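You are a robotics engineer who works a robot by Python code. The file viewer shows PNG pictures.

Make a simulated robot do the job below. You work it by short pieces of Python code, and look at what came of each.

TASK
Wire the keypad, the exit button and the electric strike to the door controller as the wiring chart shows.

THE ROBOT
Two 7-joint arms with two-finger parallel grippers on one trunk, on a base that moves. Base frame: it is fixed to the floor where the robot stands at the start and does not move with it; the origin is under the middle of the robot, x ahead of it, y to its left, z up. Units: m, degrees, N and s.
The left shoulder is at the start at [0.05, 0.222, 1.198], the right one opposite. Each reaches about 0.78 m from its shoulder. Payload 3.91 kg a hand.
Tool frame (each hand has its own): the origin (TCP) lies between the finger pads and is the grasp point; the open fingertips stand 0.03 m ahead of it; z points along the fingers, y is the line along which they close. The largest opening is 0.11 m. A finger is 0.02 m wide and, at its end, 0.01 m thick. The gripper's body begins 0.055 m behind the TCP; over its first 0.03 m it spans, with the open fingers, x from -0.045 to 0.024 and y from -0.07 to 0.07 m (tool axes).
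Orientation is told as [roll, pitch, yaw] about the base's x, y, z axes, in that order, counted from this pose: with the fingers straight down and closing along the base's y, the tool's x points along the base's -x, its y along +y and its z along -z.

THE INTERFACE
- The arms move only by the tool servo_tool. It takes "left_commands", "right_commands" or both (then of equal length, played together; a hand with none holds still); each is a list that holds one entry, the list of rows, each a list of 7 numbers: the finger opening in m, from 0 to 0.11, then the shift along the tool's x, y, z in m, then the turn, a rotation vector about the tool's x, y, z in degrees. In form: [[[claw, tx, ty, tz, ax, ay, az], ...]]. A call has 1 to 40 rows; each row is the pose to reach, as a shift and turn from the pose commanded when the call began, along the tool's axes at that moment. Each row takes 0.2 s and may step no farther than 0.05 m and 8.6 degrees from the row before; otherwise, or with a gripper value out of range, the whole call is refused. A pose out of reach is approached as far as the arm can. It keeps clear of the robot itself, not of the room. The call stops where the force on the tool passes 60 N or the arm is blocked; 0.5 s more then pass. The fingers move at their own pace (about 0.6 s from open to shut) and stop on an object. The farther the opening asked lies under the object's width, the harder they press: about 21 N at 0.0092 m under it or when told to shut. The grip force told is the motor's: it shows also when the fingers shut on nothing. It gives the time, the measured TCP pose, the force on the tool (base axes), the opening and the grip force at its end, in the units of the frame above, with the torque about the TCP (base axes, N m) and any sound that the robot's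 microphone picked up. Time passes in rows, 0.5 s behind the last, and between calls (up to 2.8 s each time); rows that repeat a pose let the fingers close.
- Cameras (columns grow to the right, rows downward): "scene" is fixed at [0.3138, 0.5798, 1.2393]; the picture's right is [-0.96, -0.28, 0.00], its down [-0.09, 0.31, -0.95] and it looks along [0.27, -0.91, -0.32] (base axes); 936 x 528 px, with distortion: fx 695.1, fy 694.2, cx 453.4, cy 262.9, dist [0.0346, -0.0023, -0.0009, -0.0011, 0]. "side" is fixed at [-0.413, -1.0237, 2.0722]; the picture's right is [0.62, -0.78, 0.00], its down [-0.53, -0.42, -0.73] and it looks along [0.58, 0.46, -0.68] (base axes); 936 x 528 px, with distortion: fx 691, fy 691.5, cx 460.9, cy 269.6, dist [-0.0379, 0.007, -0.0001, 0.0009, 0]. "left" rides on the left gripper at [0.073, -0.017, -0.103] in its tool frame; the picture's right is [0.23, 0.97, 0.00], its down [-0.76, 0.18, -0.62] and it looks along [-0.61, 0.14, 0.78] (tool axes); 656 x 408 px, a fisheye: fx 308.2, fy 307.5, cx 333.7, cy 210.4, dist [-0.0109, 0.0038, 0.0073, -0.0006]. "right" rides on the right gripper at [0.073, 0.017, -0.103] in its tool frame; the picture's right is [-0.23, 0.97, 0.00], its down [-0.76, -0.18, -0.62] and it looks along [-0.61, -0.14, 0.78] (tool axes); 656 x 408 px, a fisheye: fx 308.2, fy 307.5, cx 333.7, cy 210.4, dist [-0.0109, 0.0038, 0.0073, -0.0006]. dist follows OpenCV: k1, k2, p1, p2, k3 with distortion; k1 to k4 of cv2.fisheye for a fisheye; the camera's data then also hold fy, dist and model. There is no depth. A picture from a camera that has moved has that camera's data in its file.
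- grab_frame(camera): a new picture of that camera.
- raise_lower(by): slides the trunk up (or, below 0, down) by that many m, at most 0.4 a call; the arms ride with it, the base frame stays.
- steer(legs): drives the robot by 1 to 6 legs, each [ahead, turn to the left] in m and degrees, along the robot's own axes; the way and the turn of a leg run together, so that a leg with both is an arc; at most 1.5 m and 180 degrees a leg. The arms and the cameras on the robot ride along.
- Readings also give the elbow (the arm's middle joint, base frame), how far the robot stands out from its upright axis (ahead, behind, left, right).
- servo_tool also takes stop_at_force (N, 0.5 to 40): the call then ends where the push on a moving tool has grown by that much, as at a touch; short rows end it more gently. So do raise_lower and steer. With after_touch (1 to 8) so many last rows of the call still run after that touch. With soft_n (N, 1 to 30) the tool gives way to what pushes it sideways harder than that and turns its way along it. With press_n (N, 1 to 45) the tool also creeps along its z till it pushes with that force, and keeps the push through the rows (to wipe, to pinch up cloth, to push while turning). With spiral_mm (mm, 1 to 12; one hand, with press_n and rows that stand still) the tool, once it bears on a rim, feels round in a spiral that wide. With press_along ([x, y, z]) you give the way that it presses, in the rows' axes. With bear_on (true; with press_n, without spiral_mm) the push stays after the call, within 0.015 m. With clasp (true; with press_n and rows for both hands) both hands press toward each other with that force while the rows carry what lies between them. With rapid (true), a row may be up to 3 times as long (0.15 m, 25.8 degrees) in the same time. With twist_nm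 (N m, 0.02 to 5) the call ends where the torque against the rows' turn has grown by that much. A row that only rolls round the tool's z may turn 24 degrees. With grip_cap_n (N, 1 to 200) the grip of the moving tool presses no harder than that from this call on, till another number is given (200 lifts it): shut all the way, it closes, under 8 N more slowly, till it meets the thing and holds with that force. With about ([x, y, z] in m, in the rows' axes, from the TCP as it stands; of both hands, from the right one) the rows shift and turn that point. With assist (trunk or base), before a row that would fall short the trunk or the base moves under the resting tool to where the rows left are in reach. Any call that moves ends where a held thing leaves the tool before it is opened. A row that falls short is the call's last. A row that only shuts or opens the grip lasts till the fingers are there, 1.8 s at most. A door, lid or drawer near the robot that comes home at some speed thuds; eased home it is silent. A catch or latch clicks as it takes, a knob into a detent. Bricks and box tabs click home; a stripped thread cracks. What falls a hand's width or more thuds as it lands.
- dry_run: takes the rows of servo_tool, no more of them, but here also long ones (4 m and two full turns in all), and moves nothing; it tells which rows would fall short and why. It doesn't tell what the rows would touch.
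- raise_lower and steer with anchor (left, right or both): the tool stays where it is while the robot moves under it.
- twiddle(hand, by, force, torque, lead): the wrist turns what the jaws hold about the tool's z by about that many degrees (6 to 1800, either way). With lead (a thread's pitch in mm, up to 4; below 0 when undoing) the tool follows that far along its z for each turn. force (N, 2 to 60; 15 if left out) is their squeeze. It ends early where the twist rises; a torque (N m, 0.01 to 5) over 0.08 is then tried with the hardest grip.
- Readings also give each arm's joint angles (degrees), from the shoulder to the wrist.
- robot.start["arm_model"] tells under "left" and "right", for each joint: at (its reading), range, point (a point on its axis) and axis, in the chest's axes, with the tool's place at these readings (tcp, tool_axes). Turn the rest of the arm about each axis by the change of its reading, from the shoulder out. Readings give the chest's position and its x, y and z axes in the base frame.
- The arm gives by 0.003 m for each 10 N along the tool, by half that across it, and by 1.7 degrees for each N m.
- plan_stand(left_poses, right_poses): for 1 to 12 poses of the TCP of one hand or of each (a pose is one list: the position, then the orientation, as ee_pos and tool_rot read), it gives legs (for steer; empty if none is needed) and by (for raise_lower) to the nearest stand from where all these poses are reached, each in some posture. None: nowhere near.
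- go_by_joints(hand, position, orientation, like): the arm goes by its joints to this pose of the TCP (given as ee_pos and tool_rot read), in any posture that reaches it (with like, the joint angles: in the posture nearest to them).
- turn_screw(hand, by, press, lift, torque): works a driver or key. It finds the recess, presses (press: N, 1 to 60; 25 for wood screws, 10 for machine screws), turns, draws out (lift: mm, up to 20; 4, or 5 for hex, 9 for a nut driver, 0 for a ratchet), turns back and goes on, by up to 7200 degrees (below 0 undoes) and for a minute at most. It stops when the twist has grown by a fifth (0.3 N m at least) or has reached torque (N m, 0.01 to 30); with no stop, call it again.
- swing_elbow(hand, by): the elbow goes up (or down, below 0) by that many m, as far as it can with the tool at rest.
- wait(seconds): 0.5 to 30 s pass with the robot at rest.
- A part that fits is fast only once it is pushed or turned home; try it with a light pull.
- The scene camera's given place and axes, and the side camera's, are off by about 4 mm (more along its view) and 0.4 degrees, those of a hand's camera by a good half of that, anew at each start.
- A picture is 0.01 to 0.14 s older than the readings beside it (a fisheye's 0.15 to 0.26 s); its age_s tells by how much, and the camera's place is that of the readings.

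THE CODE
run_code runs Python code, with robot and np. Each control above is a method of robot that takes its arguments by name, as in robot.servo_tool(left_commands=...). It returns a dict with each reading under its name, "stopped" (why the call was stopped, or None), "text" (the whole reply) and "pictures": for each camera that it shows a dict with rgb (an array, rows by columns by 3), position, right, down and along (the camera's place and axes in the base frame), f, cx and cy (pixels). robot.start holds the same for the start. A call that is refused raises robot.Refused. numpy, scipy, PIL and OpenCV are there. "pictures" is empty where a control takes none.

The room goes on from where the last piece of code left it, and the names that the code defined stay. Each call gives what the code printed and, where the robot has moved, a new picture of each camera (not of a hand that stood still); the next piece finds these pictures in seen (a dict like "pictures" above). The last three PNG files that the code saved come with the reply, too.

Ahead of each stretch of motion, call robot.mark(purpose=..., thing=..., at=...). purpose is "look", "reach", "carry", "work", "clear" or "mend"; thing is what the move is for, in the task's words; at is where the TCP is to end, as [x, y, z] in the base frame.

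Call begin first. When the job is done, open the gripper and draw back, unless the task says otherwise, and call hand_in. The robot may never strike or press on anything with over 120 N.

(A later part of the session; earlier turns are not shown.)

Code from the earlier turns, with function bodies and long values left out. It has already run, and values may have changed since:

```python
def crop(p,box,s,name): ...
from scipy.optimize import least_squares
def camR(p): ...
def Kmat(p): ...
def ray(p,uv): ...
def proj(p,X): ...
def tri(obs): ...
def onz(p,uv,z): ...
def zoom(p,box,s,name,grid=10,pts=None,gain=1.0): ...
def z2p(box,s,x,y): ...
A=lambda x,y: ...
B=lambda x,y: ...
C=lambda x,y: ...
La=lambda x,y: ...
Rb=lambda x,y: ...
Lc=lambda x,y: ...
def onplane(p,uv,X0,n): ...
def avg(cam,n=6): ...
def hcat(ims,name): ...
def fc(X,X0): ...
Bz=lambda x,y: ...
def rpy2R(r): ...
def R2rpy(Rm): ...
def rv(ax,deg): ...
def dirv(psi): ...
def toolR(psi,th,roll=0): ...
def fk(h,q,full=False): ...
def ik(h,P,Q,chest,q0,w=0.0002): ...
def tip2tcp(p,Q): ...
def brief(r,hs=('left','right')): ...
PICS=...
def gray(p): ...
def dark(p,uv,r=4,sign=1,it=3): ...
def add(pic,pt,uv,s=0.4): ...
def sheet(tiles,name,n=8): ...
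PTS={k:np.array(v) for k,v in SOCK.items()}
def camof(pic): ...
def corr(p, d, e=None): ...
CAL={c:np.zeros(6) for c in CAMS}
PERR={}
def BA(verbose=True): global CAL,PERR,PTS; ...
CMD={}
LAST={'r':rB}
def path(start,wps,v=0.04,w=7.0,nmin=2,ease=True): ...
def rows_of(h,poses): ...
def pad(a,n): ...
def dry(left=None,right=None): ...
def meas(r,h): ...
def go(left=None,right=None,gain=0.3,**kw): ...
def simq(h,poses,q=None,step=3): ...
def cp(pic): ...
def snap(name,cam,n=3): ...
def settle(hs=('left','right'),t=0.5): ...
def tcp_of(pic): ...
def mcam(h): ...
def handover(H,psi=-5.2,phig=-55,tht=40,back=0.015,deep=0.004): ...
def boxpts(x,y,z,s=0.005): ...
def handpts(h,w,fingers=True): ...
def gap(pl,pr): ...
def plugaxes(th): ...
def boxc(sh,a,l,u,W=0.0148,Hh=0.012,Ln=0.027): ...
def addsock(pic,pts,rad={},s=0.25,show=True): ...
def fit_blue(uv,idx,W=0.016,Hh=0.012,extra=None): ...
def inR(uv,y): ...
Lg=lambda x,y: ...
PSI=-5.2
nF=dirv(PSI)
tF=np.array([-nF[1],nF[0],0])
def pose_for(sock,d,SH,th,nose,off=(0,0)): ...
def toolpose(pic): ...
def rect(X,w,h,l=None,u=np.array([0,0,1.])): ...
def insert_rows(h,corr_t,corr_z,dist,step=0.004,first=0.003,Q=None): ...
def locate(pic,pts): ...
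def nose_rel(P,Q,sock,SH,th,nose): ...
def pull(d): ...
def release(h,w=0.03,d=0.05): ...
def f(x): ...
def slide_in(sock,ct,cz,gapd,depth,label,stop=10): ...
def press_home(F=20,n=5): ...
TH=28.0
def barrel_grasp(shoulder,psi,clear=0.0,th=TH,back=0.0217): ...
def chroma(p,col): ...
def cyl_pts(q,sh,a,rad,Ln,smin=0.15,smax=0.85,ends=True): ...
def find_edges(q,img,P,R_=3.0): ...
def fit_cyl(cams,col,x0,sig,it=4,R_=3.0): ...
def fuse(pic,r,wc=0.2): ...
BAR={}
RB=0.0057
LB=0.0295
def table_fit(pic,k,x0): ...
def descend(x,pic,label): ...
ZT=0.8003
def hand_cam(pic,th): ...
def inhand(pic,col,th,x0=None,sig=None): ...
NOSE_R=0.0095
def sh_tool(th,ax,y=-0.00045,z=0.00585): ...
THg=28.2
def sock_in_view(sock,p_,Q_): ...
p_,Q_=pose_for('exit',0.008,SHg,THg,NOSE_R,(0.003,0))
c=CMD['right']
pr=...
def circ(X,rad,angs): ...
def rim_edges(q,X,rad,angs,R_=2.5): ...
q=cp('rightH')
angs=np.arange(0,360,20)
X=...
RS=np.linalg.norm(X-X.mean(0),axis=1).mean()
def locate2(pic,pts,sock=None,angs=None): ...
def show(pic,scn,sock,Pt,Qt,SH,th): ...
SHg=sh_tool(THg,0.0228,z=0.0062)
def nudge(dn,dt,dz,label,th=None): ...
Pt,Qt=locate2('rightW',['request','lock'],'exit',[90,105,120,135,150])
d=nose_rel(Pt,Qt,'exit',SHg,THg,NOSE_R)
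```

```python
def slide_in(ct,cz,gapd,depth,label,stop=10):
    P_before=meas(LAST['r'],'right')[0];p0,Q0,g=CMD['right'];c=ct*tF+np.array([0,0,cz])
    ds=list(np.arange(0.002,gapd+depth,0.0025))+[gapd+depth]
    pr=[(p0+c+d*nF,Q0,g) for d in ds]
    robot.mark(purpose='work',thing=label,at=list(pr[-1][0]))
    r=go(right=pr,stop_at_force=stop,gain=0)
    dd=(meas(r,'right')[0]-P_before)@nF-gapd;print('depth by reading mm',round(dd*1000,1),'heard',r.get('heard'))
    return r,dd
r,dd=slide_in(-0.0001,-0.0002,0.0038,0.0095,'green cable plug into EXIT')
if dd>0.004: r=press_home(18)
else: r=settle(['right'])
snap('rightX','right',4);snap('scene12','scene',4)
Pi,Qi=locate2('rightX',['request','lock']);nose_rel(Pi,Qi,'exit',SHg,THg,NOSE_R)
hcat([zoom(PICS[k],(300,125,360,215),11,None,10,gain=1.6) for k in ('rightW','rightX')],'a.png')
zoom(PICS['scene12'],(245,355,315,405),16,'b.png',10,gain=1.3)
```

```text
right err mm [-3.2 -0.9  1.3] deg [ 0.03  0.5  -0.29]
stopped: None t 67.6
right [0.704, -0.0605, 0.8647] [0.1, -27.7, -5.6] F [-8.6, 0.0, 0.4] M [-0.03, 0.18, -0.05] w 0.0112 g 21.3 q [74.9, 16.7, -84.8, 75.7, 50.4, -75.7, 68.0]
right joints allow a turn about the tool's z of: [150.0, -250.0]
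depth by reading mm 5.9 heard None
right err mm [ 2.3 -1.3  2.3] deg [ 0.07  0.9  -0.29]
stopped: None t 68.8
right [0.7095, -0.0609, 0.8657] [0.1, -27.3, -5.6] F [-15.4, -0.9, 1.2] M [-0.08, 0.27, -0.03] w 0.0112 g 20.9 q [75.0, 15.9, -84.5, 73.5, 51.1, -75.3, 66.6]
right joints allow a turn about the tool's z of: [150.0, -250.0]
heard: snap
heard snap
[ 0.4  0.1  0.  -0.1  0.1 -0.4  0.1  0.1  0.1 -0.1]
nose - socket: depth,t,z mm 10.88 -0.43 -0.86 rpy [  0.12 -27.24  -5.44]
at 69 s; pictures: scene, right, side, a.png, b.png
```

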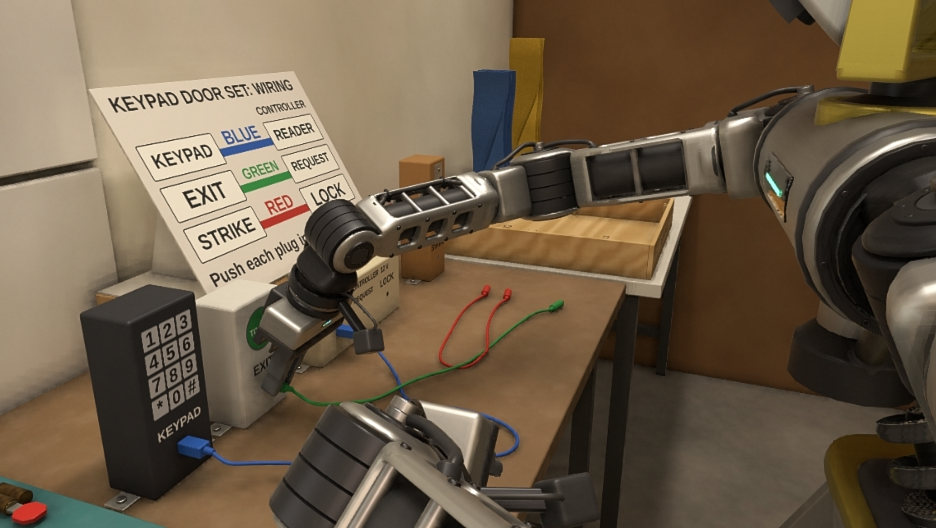

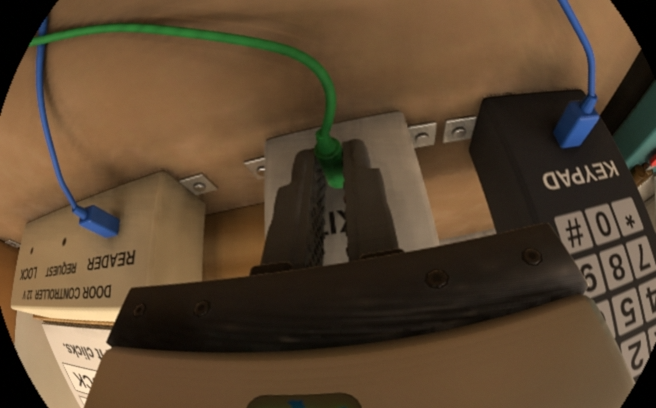

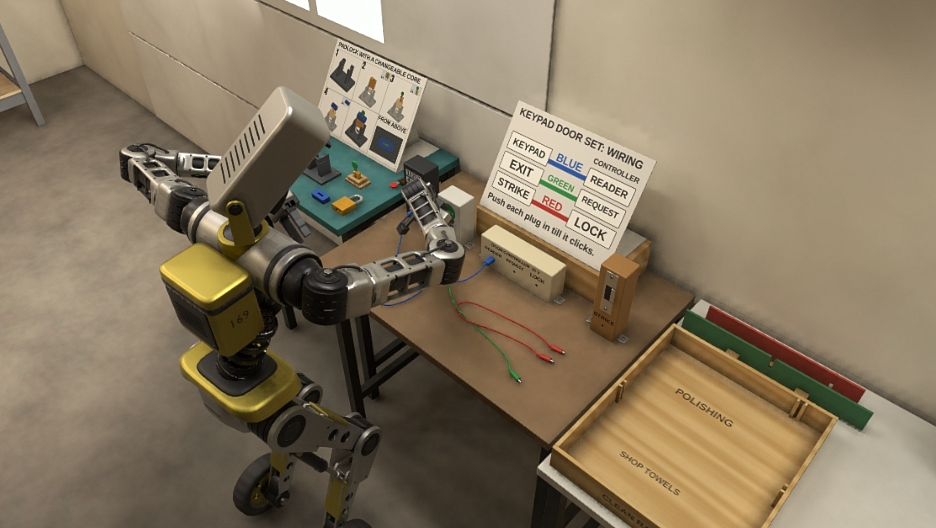

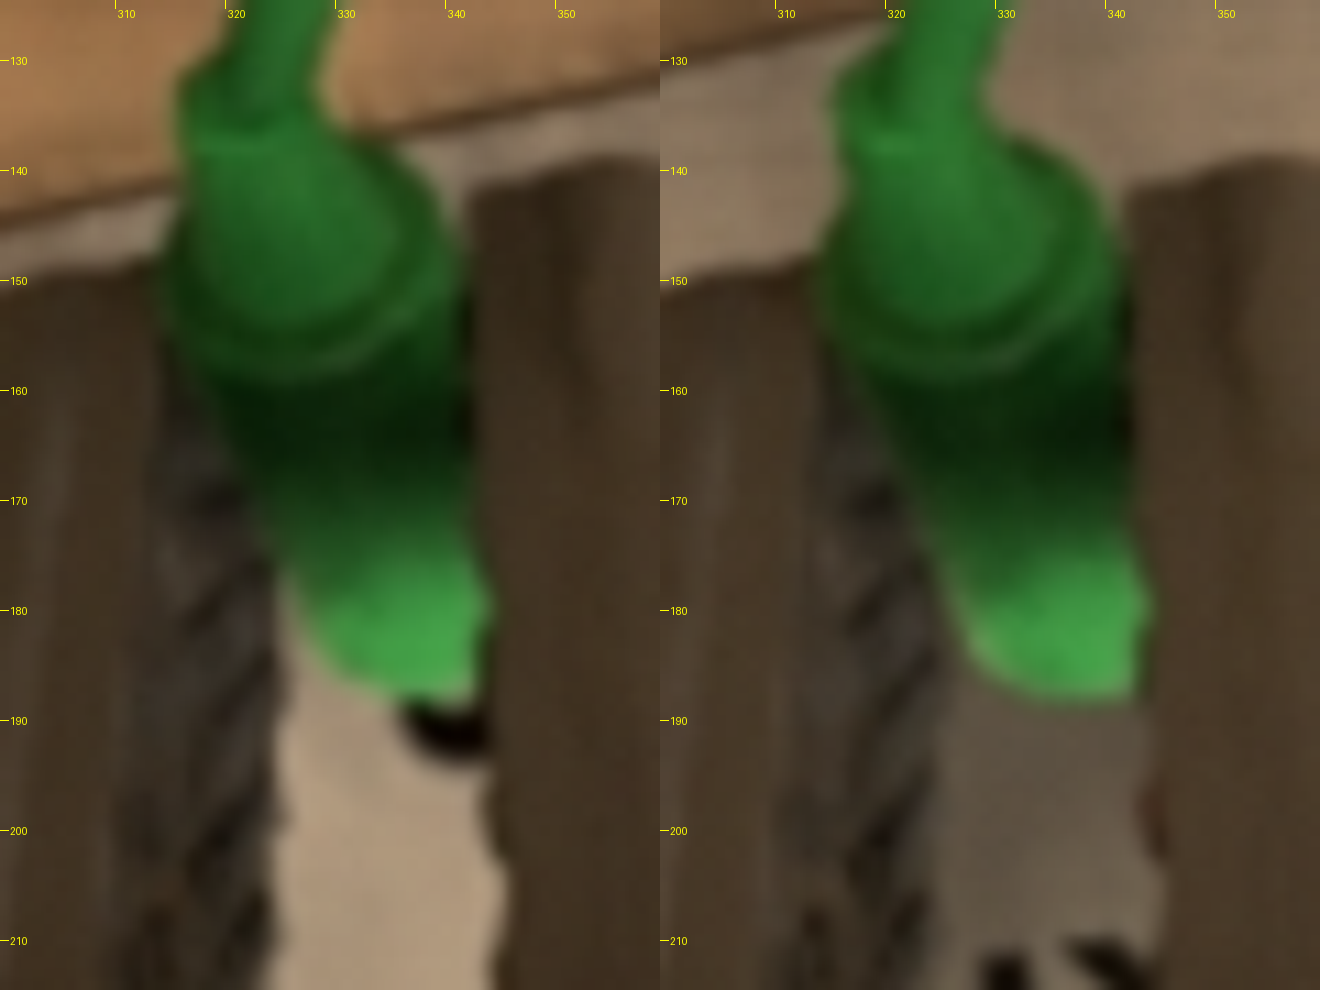

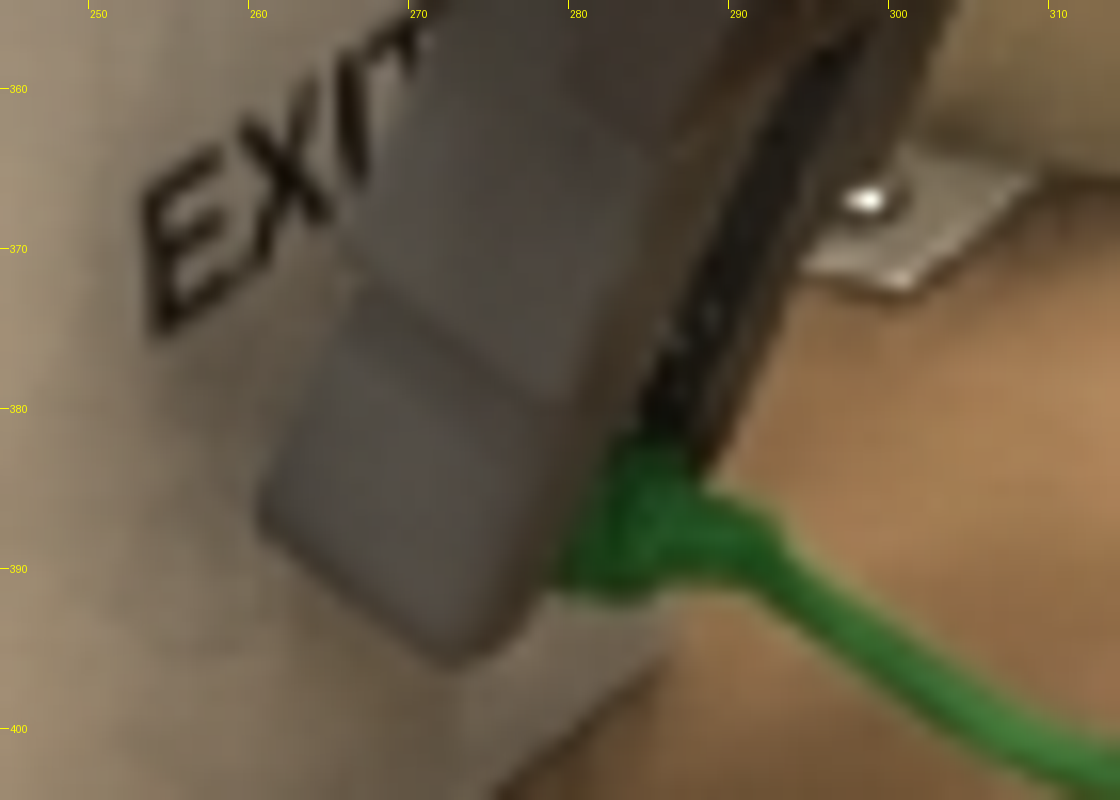

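```python
CMD['right']=[Pi+0.0055*nF,Qi,0.0]
r=pull(0.0075)
snap('rightY','right');Pj,Qj=locate2('rightY',['request','lock']);d=nose_rel(Pj,Qj,'exit',SHg,THg,NOSE_R)
snap('scene13','scene',4);snap('side3','side',4)
hcat([zoom(PICS['scene13'],(470,275,580,325),8,None,10),zoom(PICS['side3'],(495,335,575,395),8,None,10)],'a.png')
```

```text
right err mm [ 1.5 -0.1 -0.5] deg [ 0.08 -0.87  0.02]
stopped: None t 69.7
right [0.7091, -0.061, 0.8653] [0.3, -28.1, -5.5] F [-0.4, -0.3, -1.0] M [0.0, 0.09, 0.01] w 0.0112 g 20.9 q [74.8, 16.5, -84.5, 74.9, 50.0, -75.2, 67.5]
right joints allow a turn about the tool's z of: [150.0, -250.0]
axial force -0.4
[ 0.6  0.   0.4  0.2  0.3 -0.6 -0.1  0.2  0.4 -0.1]
nose - socket: depth,t,z mm 10.79 0.22 -0.62 rpy [  0.23 -28.    -5.46]
at 70 s; pictures: scene, side, a.png
```

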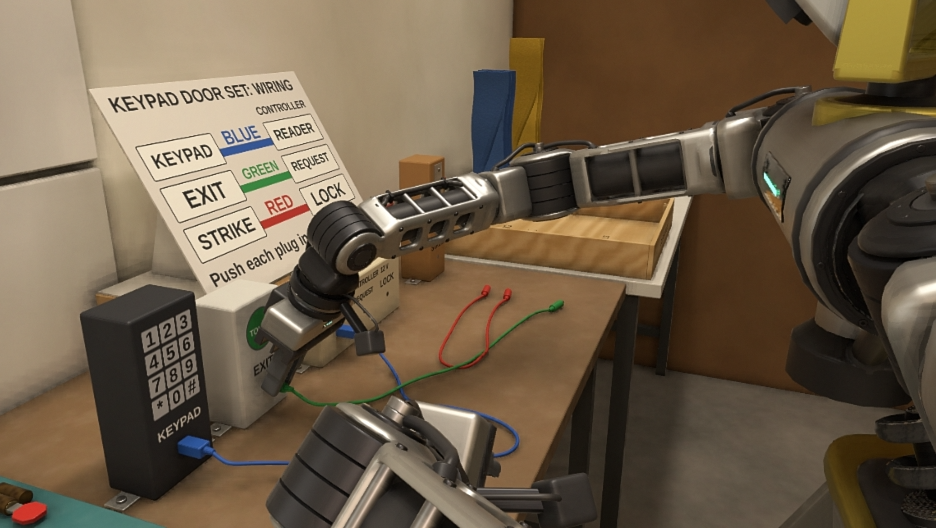

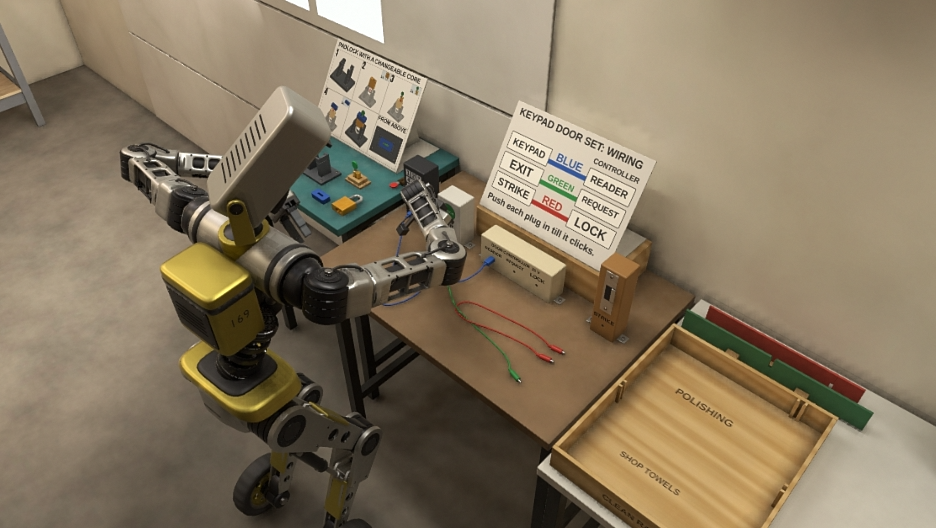

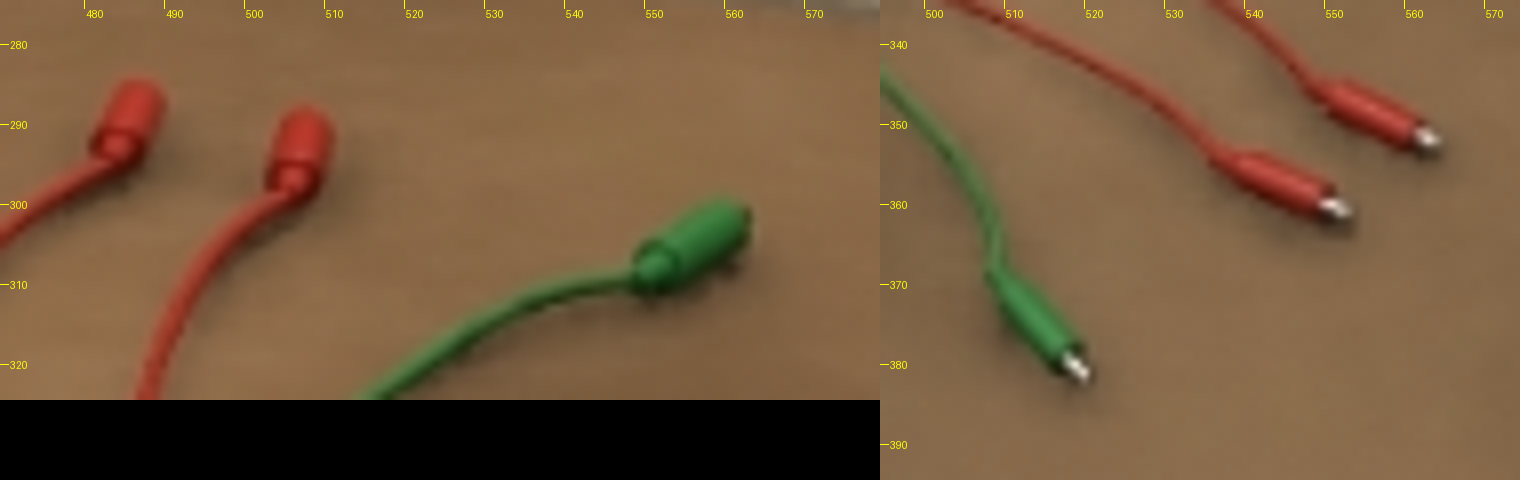

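```python
r=pull(0.002)
snap('rightY','right');Pk,Qk=locate2('rightY',['request','lock']);d=nose_rel(Pk,Qk,'exit',SHg,THg,NOSE_R)
def far_fit(k,cscene,cside,psi,scn,sdn):
    X,res=tri([(cp(scn),cscene),(cp(sdn),cside)]);x0=np.r_[X+0.015*dirv(psi),psi,0,RB,LB];x0[2]=ZT+RB
    x,E,rms=fit_cyl([cp(scn),cp(sdn)],k[0],x0,np.array([.003,.003,.001,8,.05,.0002,.0001]),R_=2.2);print(k,X.round(4),x.round(4),round(rms,2));return x
BAR['g1']=far_fit('g1',(556,305.3),(514.3,375.5),-106,'scene13','side3')
if d@nF>0.0098:
    CMD['right']=[Pk-0.0012*nF,Qk,0.0]
    pr=release('right',0.028,0.04)
    robot.mark(purpose='clear',thing='green cable plug',at=list(pr[-1][0]))
    r=go(right=pr,gain=0.6)
    snap('scene14','scene',3);zoom(PICS['scene14'],(245,355,315,405),14,'b.png',10,gain=1.3)
    x=BAR['g1'];pg_,Qg_=barrel_grasp(x[:3],x[3],0.03)
    pr=path(CMD['right'],[(np.array([0.60,-0.15,0.925]),toolR(-25,TH),0.028),(pg_+[0.025,0.07,0.04],toolR(-88,TH),0.028),(pg_,Qg_,0.028)])
    simq('right',pr,step=5);d=dry(right=pr)
```

```text
right err mm [ 3.4 -0.2 -0.6] deg [ 0.13 -1.18 -0.03]
stopped: None t 70.6
right [0.709, -0.061, 0.8652] [0.4, -28.4, -5.6] F [4.7, 0.1, -1.3] M [0.01, -0.06, 0.09] w 0.0112 g 21.2 q [74.7, 16.7, -84.5, 75.3, 49.5, -75.1, 68.0]
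right joints allow a turn about the tool's z of: [150.0, -250.0]
axial force 4.7
[ 0.7  0.1  0.6  0.4  0.4 -0.7 -0.   0.3  0.3 -0. ]
nose - socket: depth,t,z mm 10.93 -0.24 -0.61 rpy [  0.35 -28.53  -5.53]
g1 [ 0.4554 -0.4887  0.8055] [ 4.515000e-01 -5.014000e-01  8.057000e-01 -1.085545e+02  0.000000e+00
  5.700000e-03  2.950000e-02] 0.14
right err mm [-0.6  0.3  0.2] deg [0.   0.44 0.01]
stopped: None t 72.6
right [0.6883, -0.059, 0.9005] [0.3, -28.1, -5.5] F [0.8, 1.0, -0.4] M [0.02, -0.01, 0.0] w 0.0278 g 0.0 q [77.1, 18.9, -82.5, 82.9, 51.3, -81.4, 70.2]
right joints allow a turn about the tool's z of: [150.0, -250.0]
0 [ 78.  21. -84.  87.  52. -83.  75.] 0.0 0.0 elb [ 0.45 -0.31  1.07] wr [ 0.59 -0.06  1.07]
5 [  93.   43. -100.  117.   62.  -92.  112.] 0.0 0.0 elb [ 0.4  -0.41  1.13] wr [ 0.5  -0.15  1.09]
10 [  99.   64. -110.  123.   65.  -96.  130.] 0.0 0.0 elb [ 0.32 -0.48  1.14] wr [ 0.48 -0.25  1.08]
15 [  92.   79. -108.  113.   65.  -96.  139.] 0.0 0.0 elb [ 0.25 -0.51  1.12] wr [ 0.49 -0.37  1.04]
17 [  87.   80. -105.  109.   65.  -94.  141.] 0.0 0.0 elb [ 0.24 -0.51  1.12] wr [ 0.49 -0.39  1.03]
18 rows: every row is in reach
at 73 s; pictures: scene, right, side, b.png
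```

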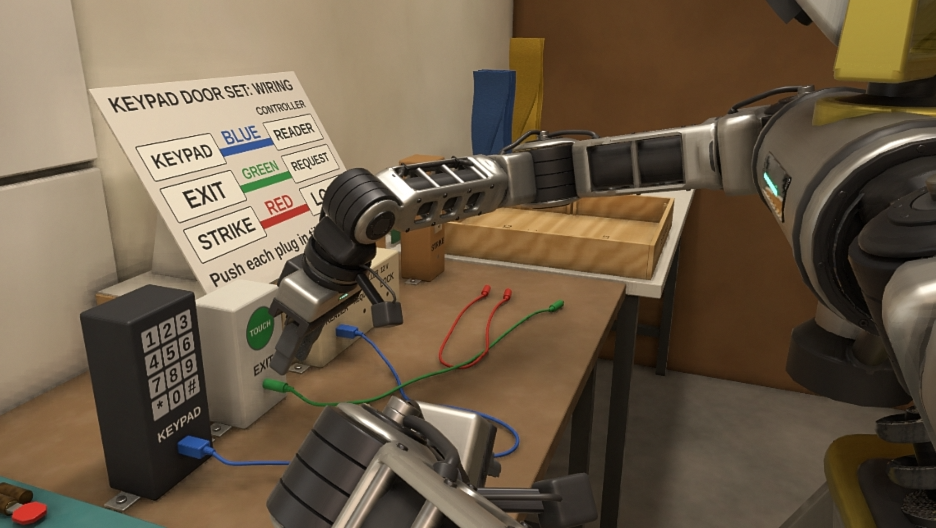

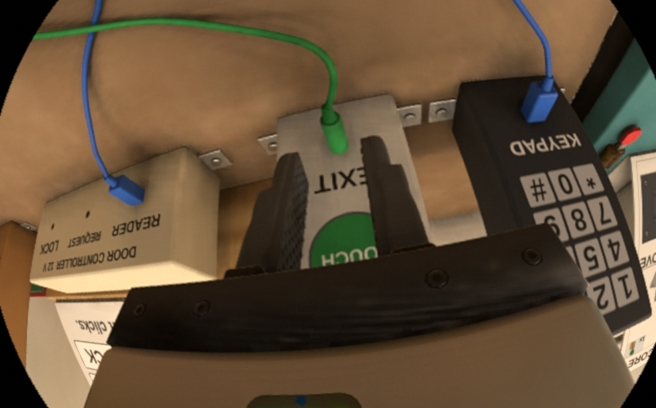

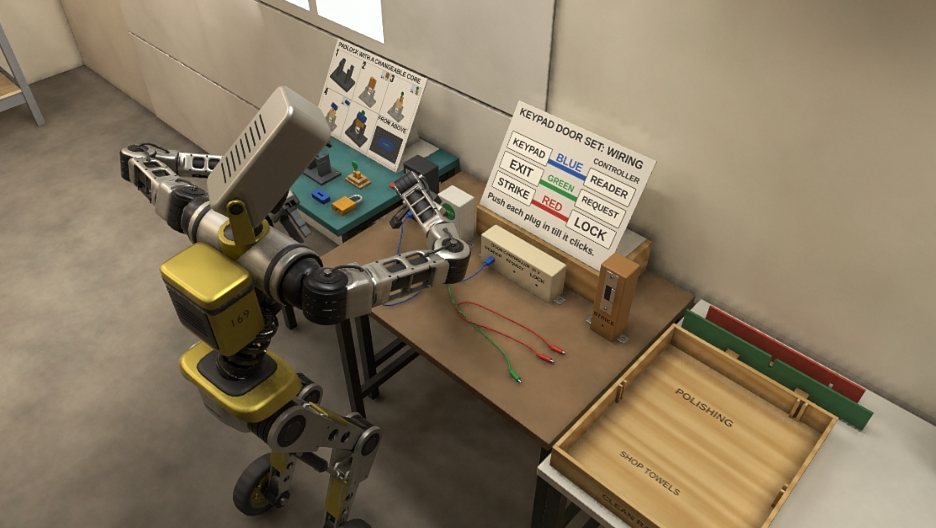

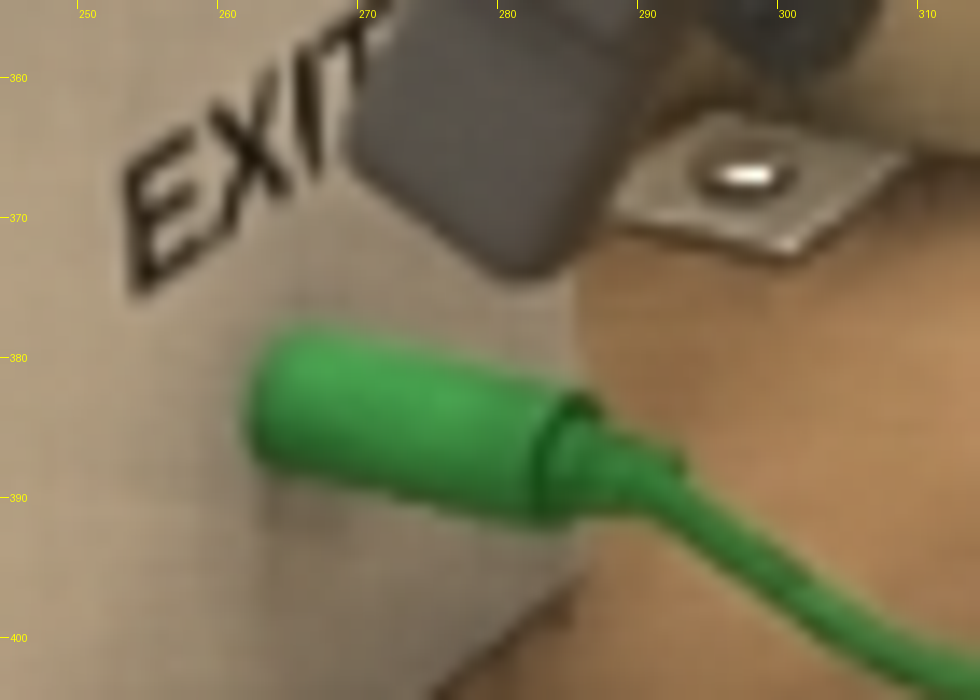

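```python
robot.mark(purpose='reach',thing='green cable plug',at=list(barrel_grasp(x[:3],x[3],0)[0]))
r=go(right=pr+[pr[-1]],gain=0.4)
snap('rightZ','right');fuse('rightZ',r)
x,E=table_fit('rightZ','g1',BAR['g1'])
zoom(PICS['rightZ'],(280,60,390,170),8,'a.png',10,gain=1.4,pts=E[0][0])
```

```text
right err mm [-1.9 -0.3 -0.1] deg [ 0.16 -0.15  0.2 ]
stopped: None t 76.8
right [0.4581, -0.4762, 0.8614] [0.1, -27.8, -108.4] F [0.5, 0.4, 0.3] M [-0.01, -0.01, 0.0] w 0.0278 g 0.1 q [59.8, 80.4, -75.2, 109.2, 61.8, -98.4, 138.4]
right joints allow a turn about the tool's z of: [30.0, -310.0]
g1 [ 4.489000e-01 -5.025000e-01  8.060000e-01 -1.100217e+02 -4.000000e-04
  5.800000e-03  2.950000e-02] 0.14
at 77 s; pictures: scene, right, side, a.png
```

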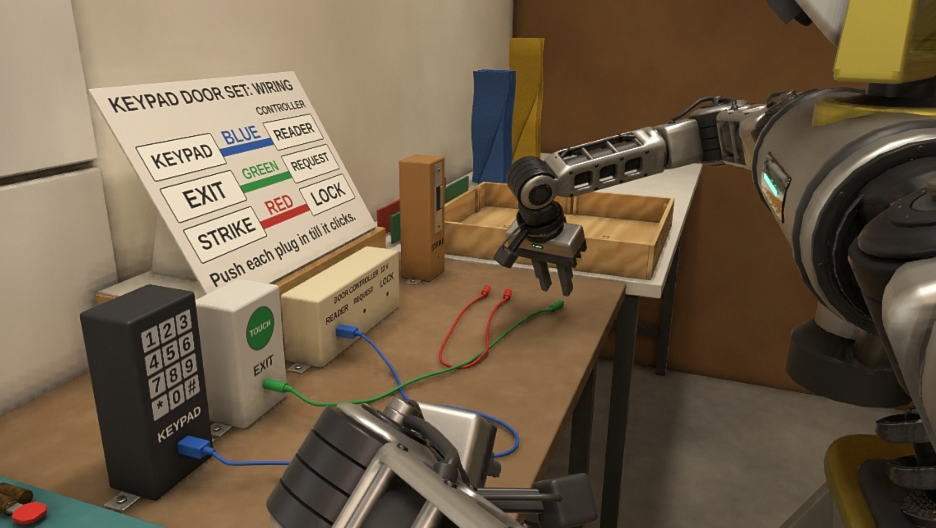

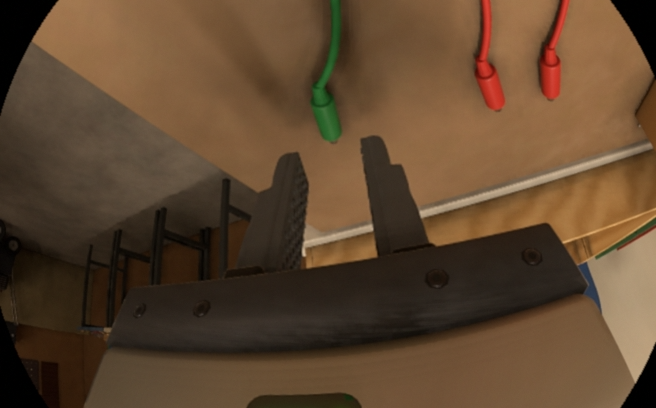

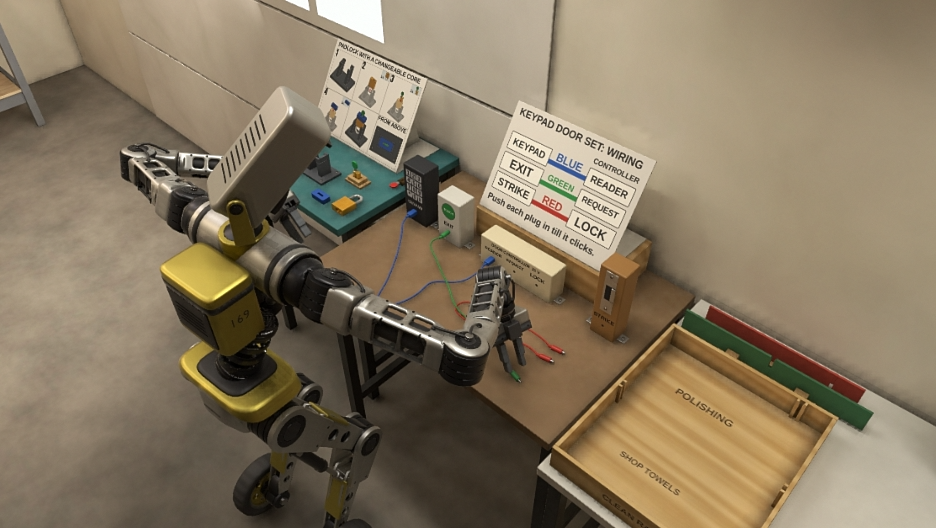

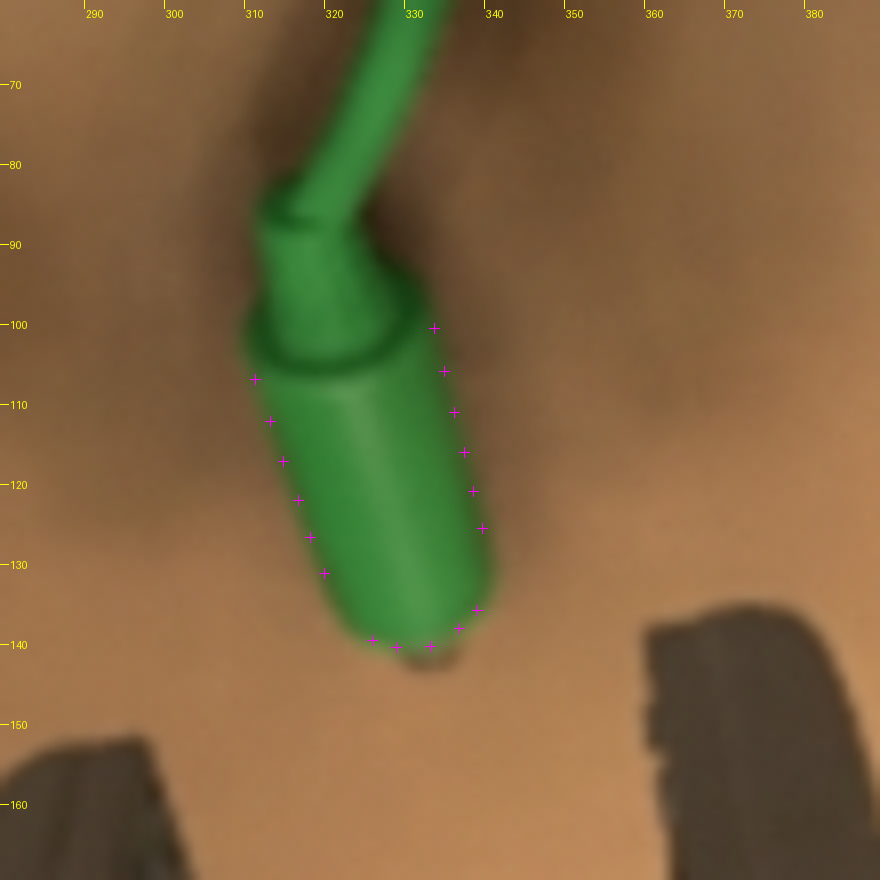

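```python
def descend(x,pic,label,back=0.0225):
    Pt,Qt=toolpose(pic);off=CMD['right'][0]-Pt
    g,Q=barrel_grasp(x[:3],x[3],0.0,back=back);g=g+off+0.0004*Q[:,1];w=CMD['right'][2]
    pr=path(CMD['right'],[(g+[0,0,0.004],Q,w)],v=0.01,ease=False)+[(g+[0,0,z],Q,w) for z in (0.002,0.001,0.0,-0.001,-0.002,-0.003,-0.004)]
    robot.mark(purpose='reach',thing=label,at=list(g))
    r=go(right=pr,stop_at_force=2.5,gain=0)
    P,Qm=meas(r,'right');cz=(P+Qm@np.array([.01,0,.03]))[2];print('corner z',cz.round(4))
    return r,cz
def grip_barrel(x,pic,col,label,tag):
    r,cz=descend(x,pic,label)
    th=-r['right_tool_rot'][1]
    snap('rightO'+tag,'right');xi,E,q=inhand('rightO'+tag,col,th)
    if cz<0.8025 and abs(xi[1])<0.003:
        c=CMD['right'];r=go(right=[(c[0]+[0,0,0.0003],c[1],0.0)],gain=0);snap('rightC'+tag,'right')
        hcat([zoom(PICS[k],(300,125,360,215),9,None,10,gain=1.6) for k in ('rightU','rightO'+tag,'rightC'+tag)],'a.png')
    cor=toolR(0,th)@np.array([.01,0,.03])
    return r,th,xi[0]-cor[0]
r,TH2,AX2=grip_barrel(x,'rightZ','g','green cable plug','g1');print(TH2,AX2)
```

```text
right err mm [-1.1  1.   3.7] deg [0.12 0.05 0.07]
stopped: stopped in row 9 (right hand): the force on the tool changed by as much as was asked; the commanded pose now lies on the row's line, as far along as the tool got t 79.5
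right [0.4585, -0.4752, 0.8312] [-0.1, -27.9, -109.9] F [0.7, 0.8, 0.5] M [0.05, 0.01, 0.0] w 0.0278 g 0.1 q [56.6, 78.3, -76.6, 106.5, 60.0, -95.0, 141.0]
right joints allow a turn about the tool's z of: [30.0, -310.0]
stopped in row 9 (right hand): the force on the tool changed by as much as was asked; the commanded pose now lies on the row's line, as far along as the tool got
corner z 0.8
in hand: shoulder-corner mm [23.79  0.33  5.71] yaw,pitch [ 0.   -0.01] r 5.69 rms 0.16
right err mm [ 0.   0.  -0.3] deg [0. 0. 0.]
stopped: None t 80.1
right [0.4585, -0.4752, 0.8312] [-0.1, -27.9, -109.9] F [-0.6, 0.1, 0.5] M [-0.02, -0.02, 0.01] w 0.011 g 20.6 q [56.6, 78.3, -76.6, 106.5, 60.0, -95.0, 141.0]
right joints allow a turn about the tool's z of: [30.0, -310.0]
27.9 0.023787808021399973
at 80 s; pictures: scene, right, side, a.png
```

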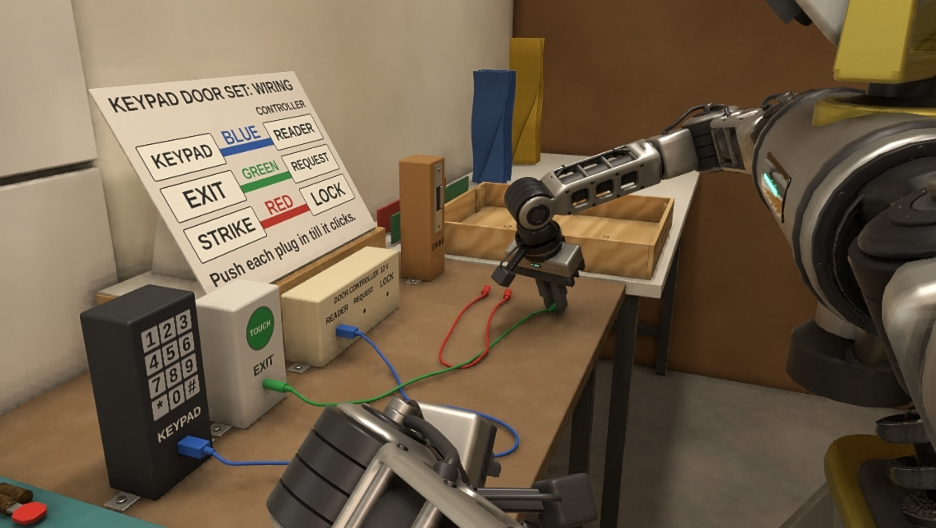

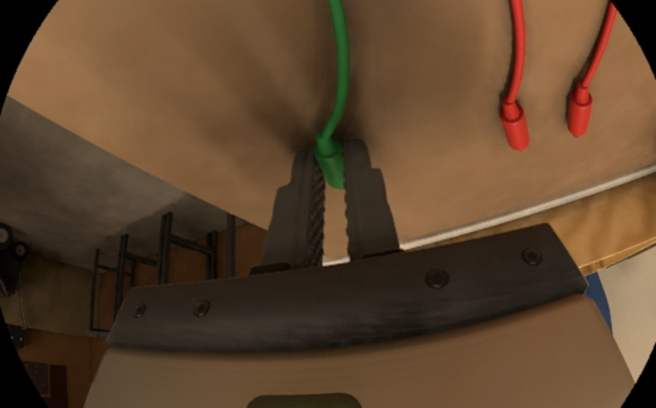

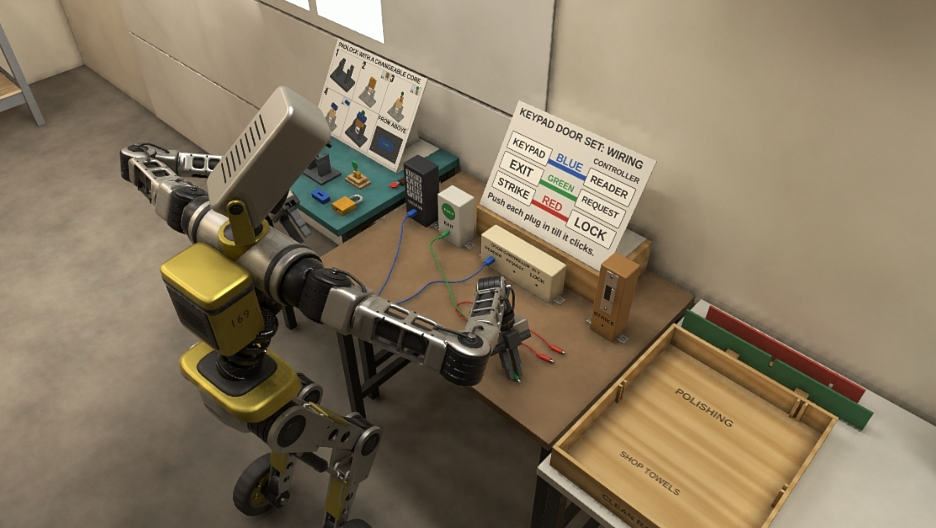

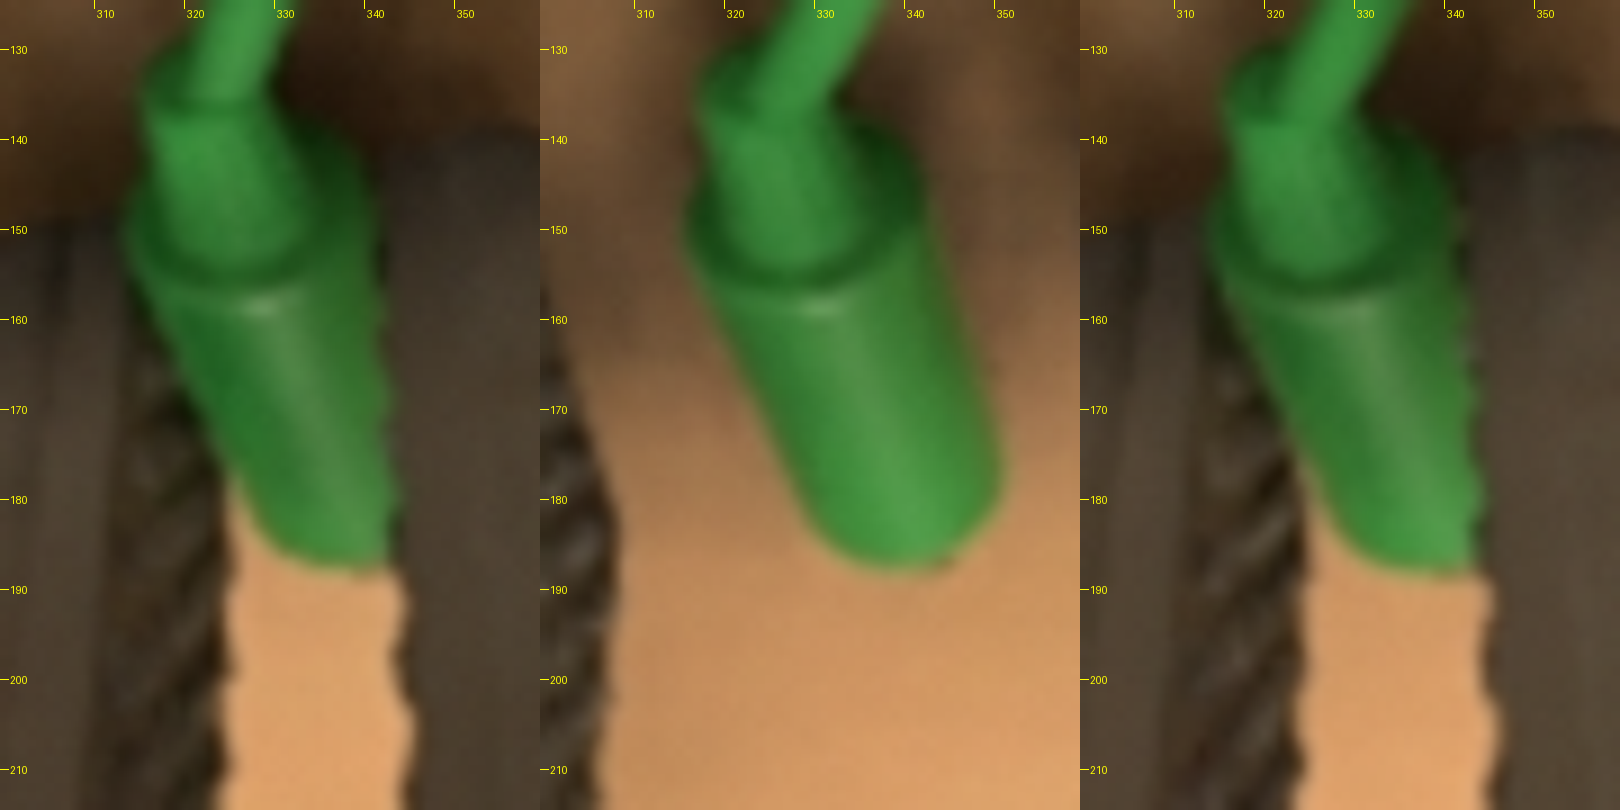

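```python
SH2=sh_tool(TH2,AX2-0.0011,z=0.0066)
def carry_barrel(sock,SH,th,via,label,tag,refs):
    p_,Q_=pose_for(sock,0.006,SH,th,NOSE_R,(0.0008,-0.001))
    c=CMD['right'];psi0=R2rpy(c[1])[2]
    wps=[(c[0]+[0.004,0.006,0.035],toolR(psi0+4,th),0)]+[(np.array(p),toolR(ps,th),0) for p,ps in via]+[(p_-0.028*nF+[0,-0.003,0.008],toolR(PSI-2,th),0),(p_,Q_,0)]
    pr=path(c,wps,v=0.03);pr.append(pr[-1]);d=dry(right=pr)
    if 'every row' not in d['text']: return None
    robot.mark(purpose='carry',thing=label,at=list(p_))
    r=go(right=pr,gain=0.3)
    return check(sock,SH,th,tag,refs)
def check(sock,SH,th,tag,refs,angs=(75,90,105,120,135,150)):
    snap('right'+tag,'right',4);snap('scene'+tag,'scene',4)
    Pt,Qt=locate2('right'+tag,refs);nose_rel(Pt,Qt,sock,SH,th,NOSE_R)
    Pt,Qt=locate2('right'+tag,refs,sock,list(angs));d=nose_rel(Pt,Qt,sock,SH,th,NOSE_R)
    show('right'+tag,'scene'+tag,sock,Pt,Qt,SH,th);return d
d=carry_barrel('request',SH2,TH2,[([0.55,-0.39,0.90],-55)],'green cable plug to REQUEST','Rq',['lock','strike'])
hcat([zoom(PICS[k],(300,125,360,215),9,None,10,gain=1.6) for k in ('rightV','rightCg1','rightRq')],'b.png')
```

```text
20 rows: every row is in reach
right err mm [ 3.4 -1.8 -0.8] deg [-0.35  0.03 -0.19]
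stopped: None t 84.3
right [0.6746, -0.299, 0.8634] [-0.4, -27.9, -5.2] F [0.1, 0.0, -0.1] M [-0.03, 0.04, 0.03] w 0.0113 g 21.2 q [68.5, 54.3, -77.7, 93.5, 56.5, -66.3, 48.8]
right joints allow a turn about the tool's z of: [130.0, -230.0]
[-1.5  0.5  0.2 -0.9 -0.2  2.3  0.6  0.5 -1.5 -0.9]
nose - socket: depth,t,z mm -4.4 -1.14 -1.55 rpy [ -0.31 -27.82  -5.41]
[-1.7  0.5 -0.2 -0.2 -0.5  2.   0.9  1.9 -1.6 -1.1 -2.5  2.  -1.5  0.7
  0.3 -1. ]
nose - socket: depth,t,z mm -4.53 -1.16 -1.85 rpy [ -0.4  -27.8   -5.34]
at 84 s; pictures: scene, right, side, a.png, b.png
```

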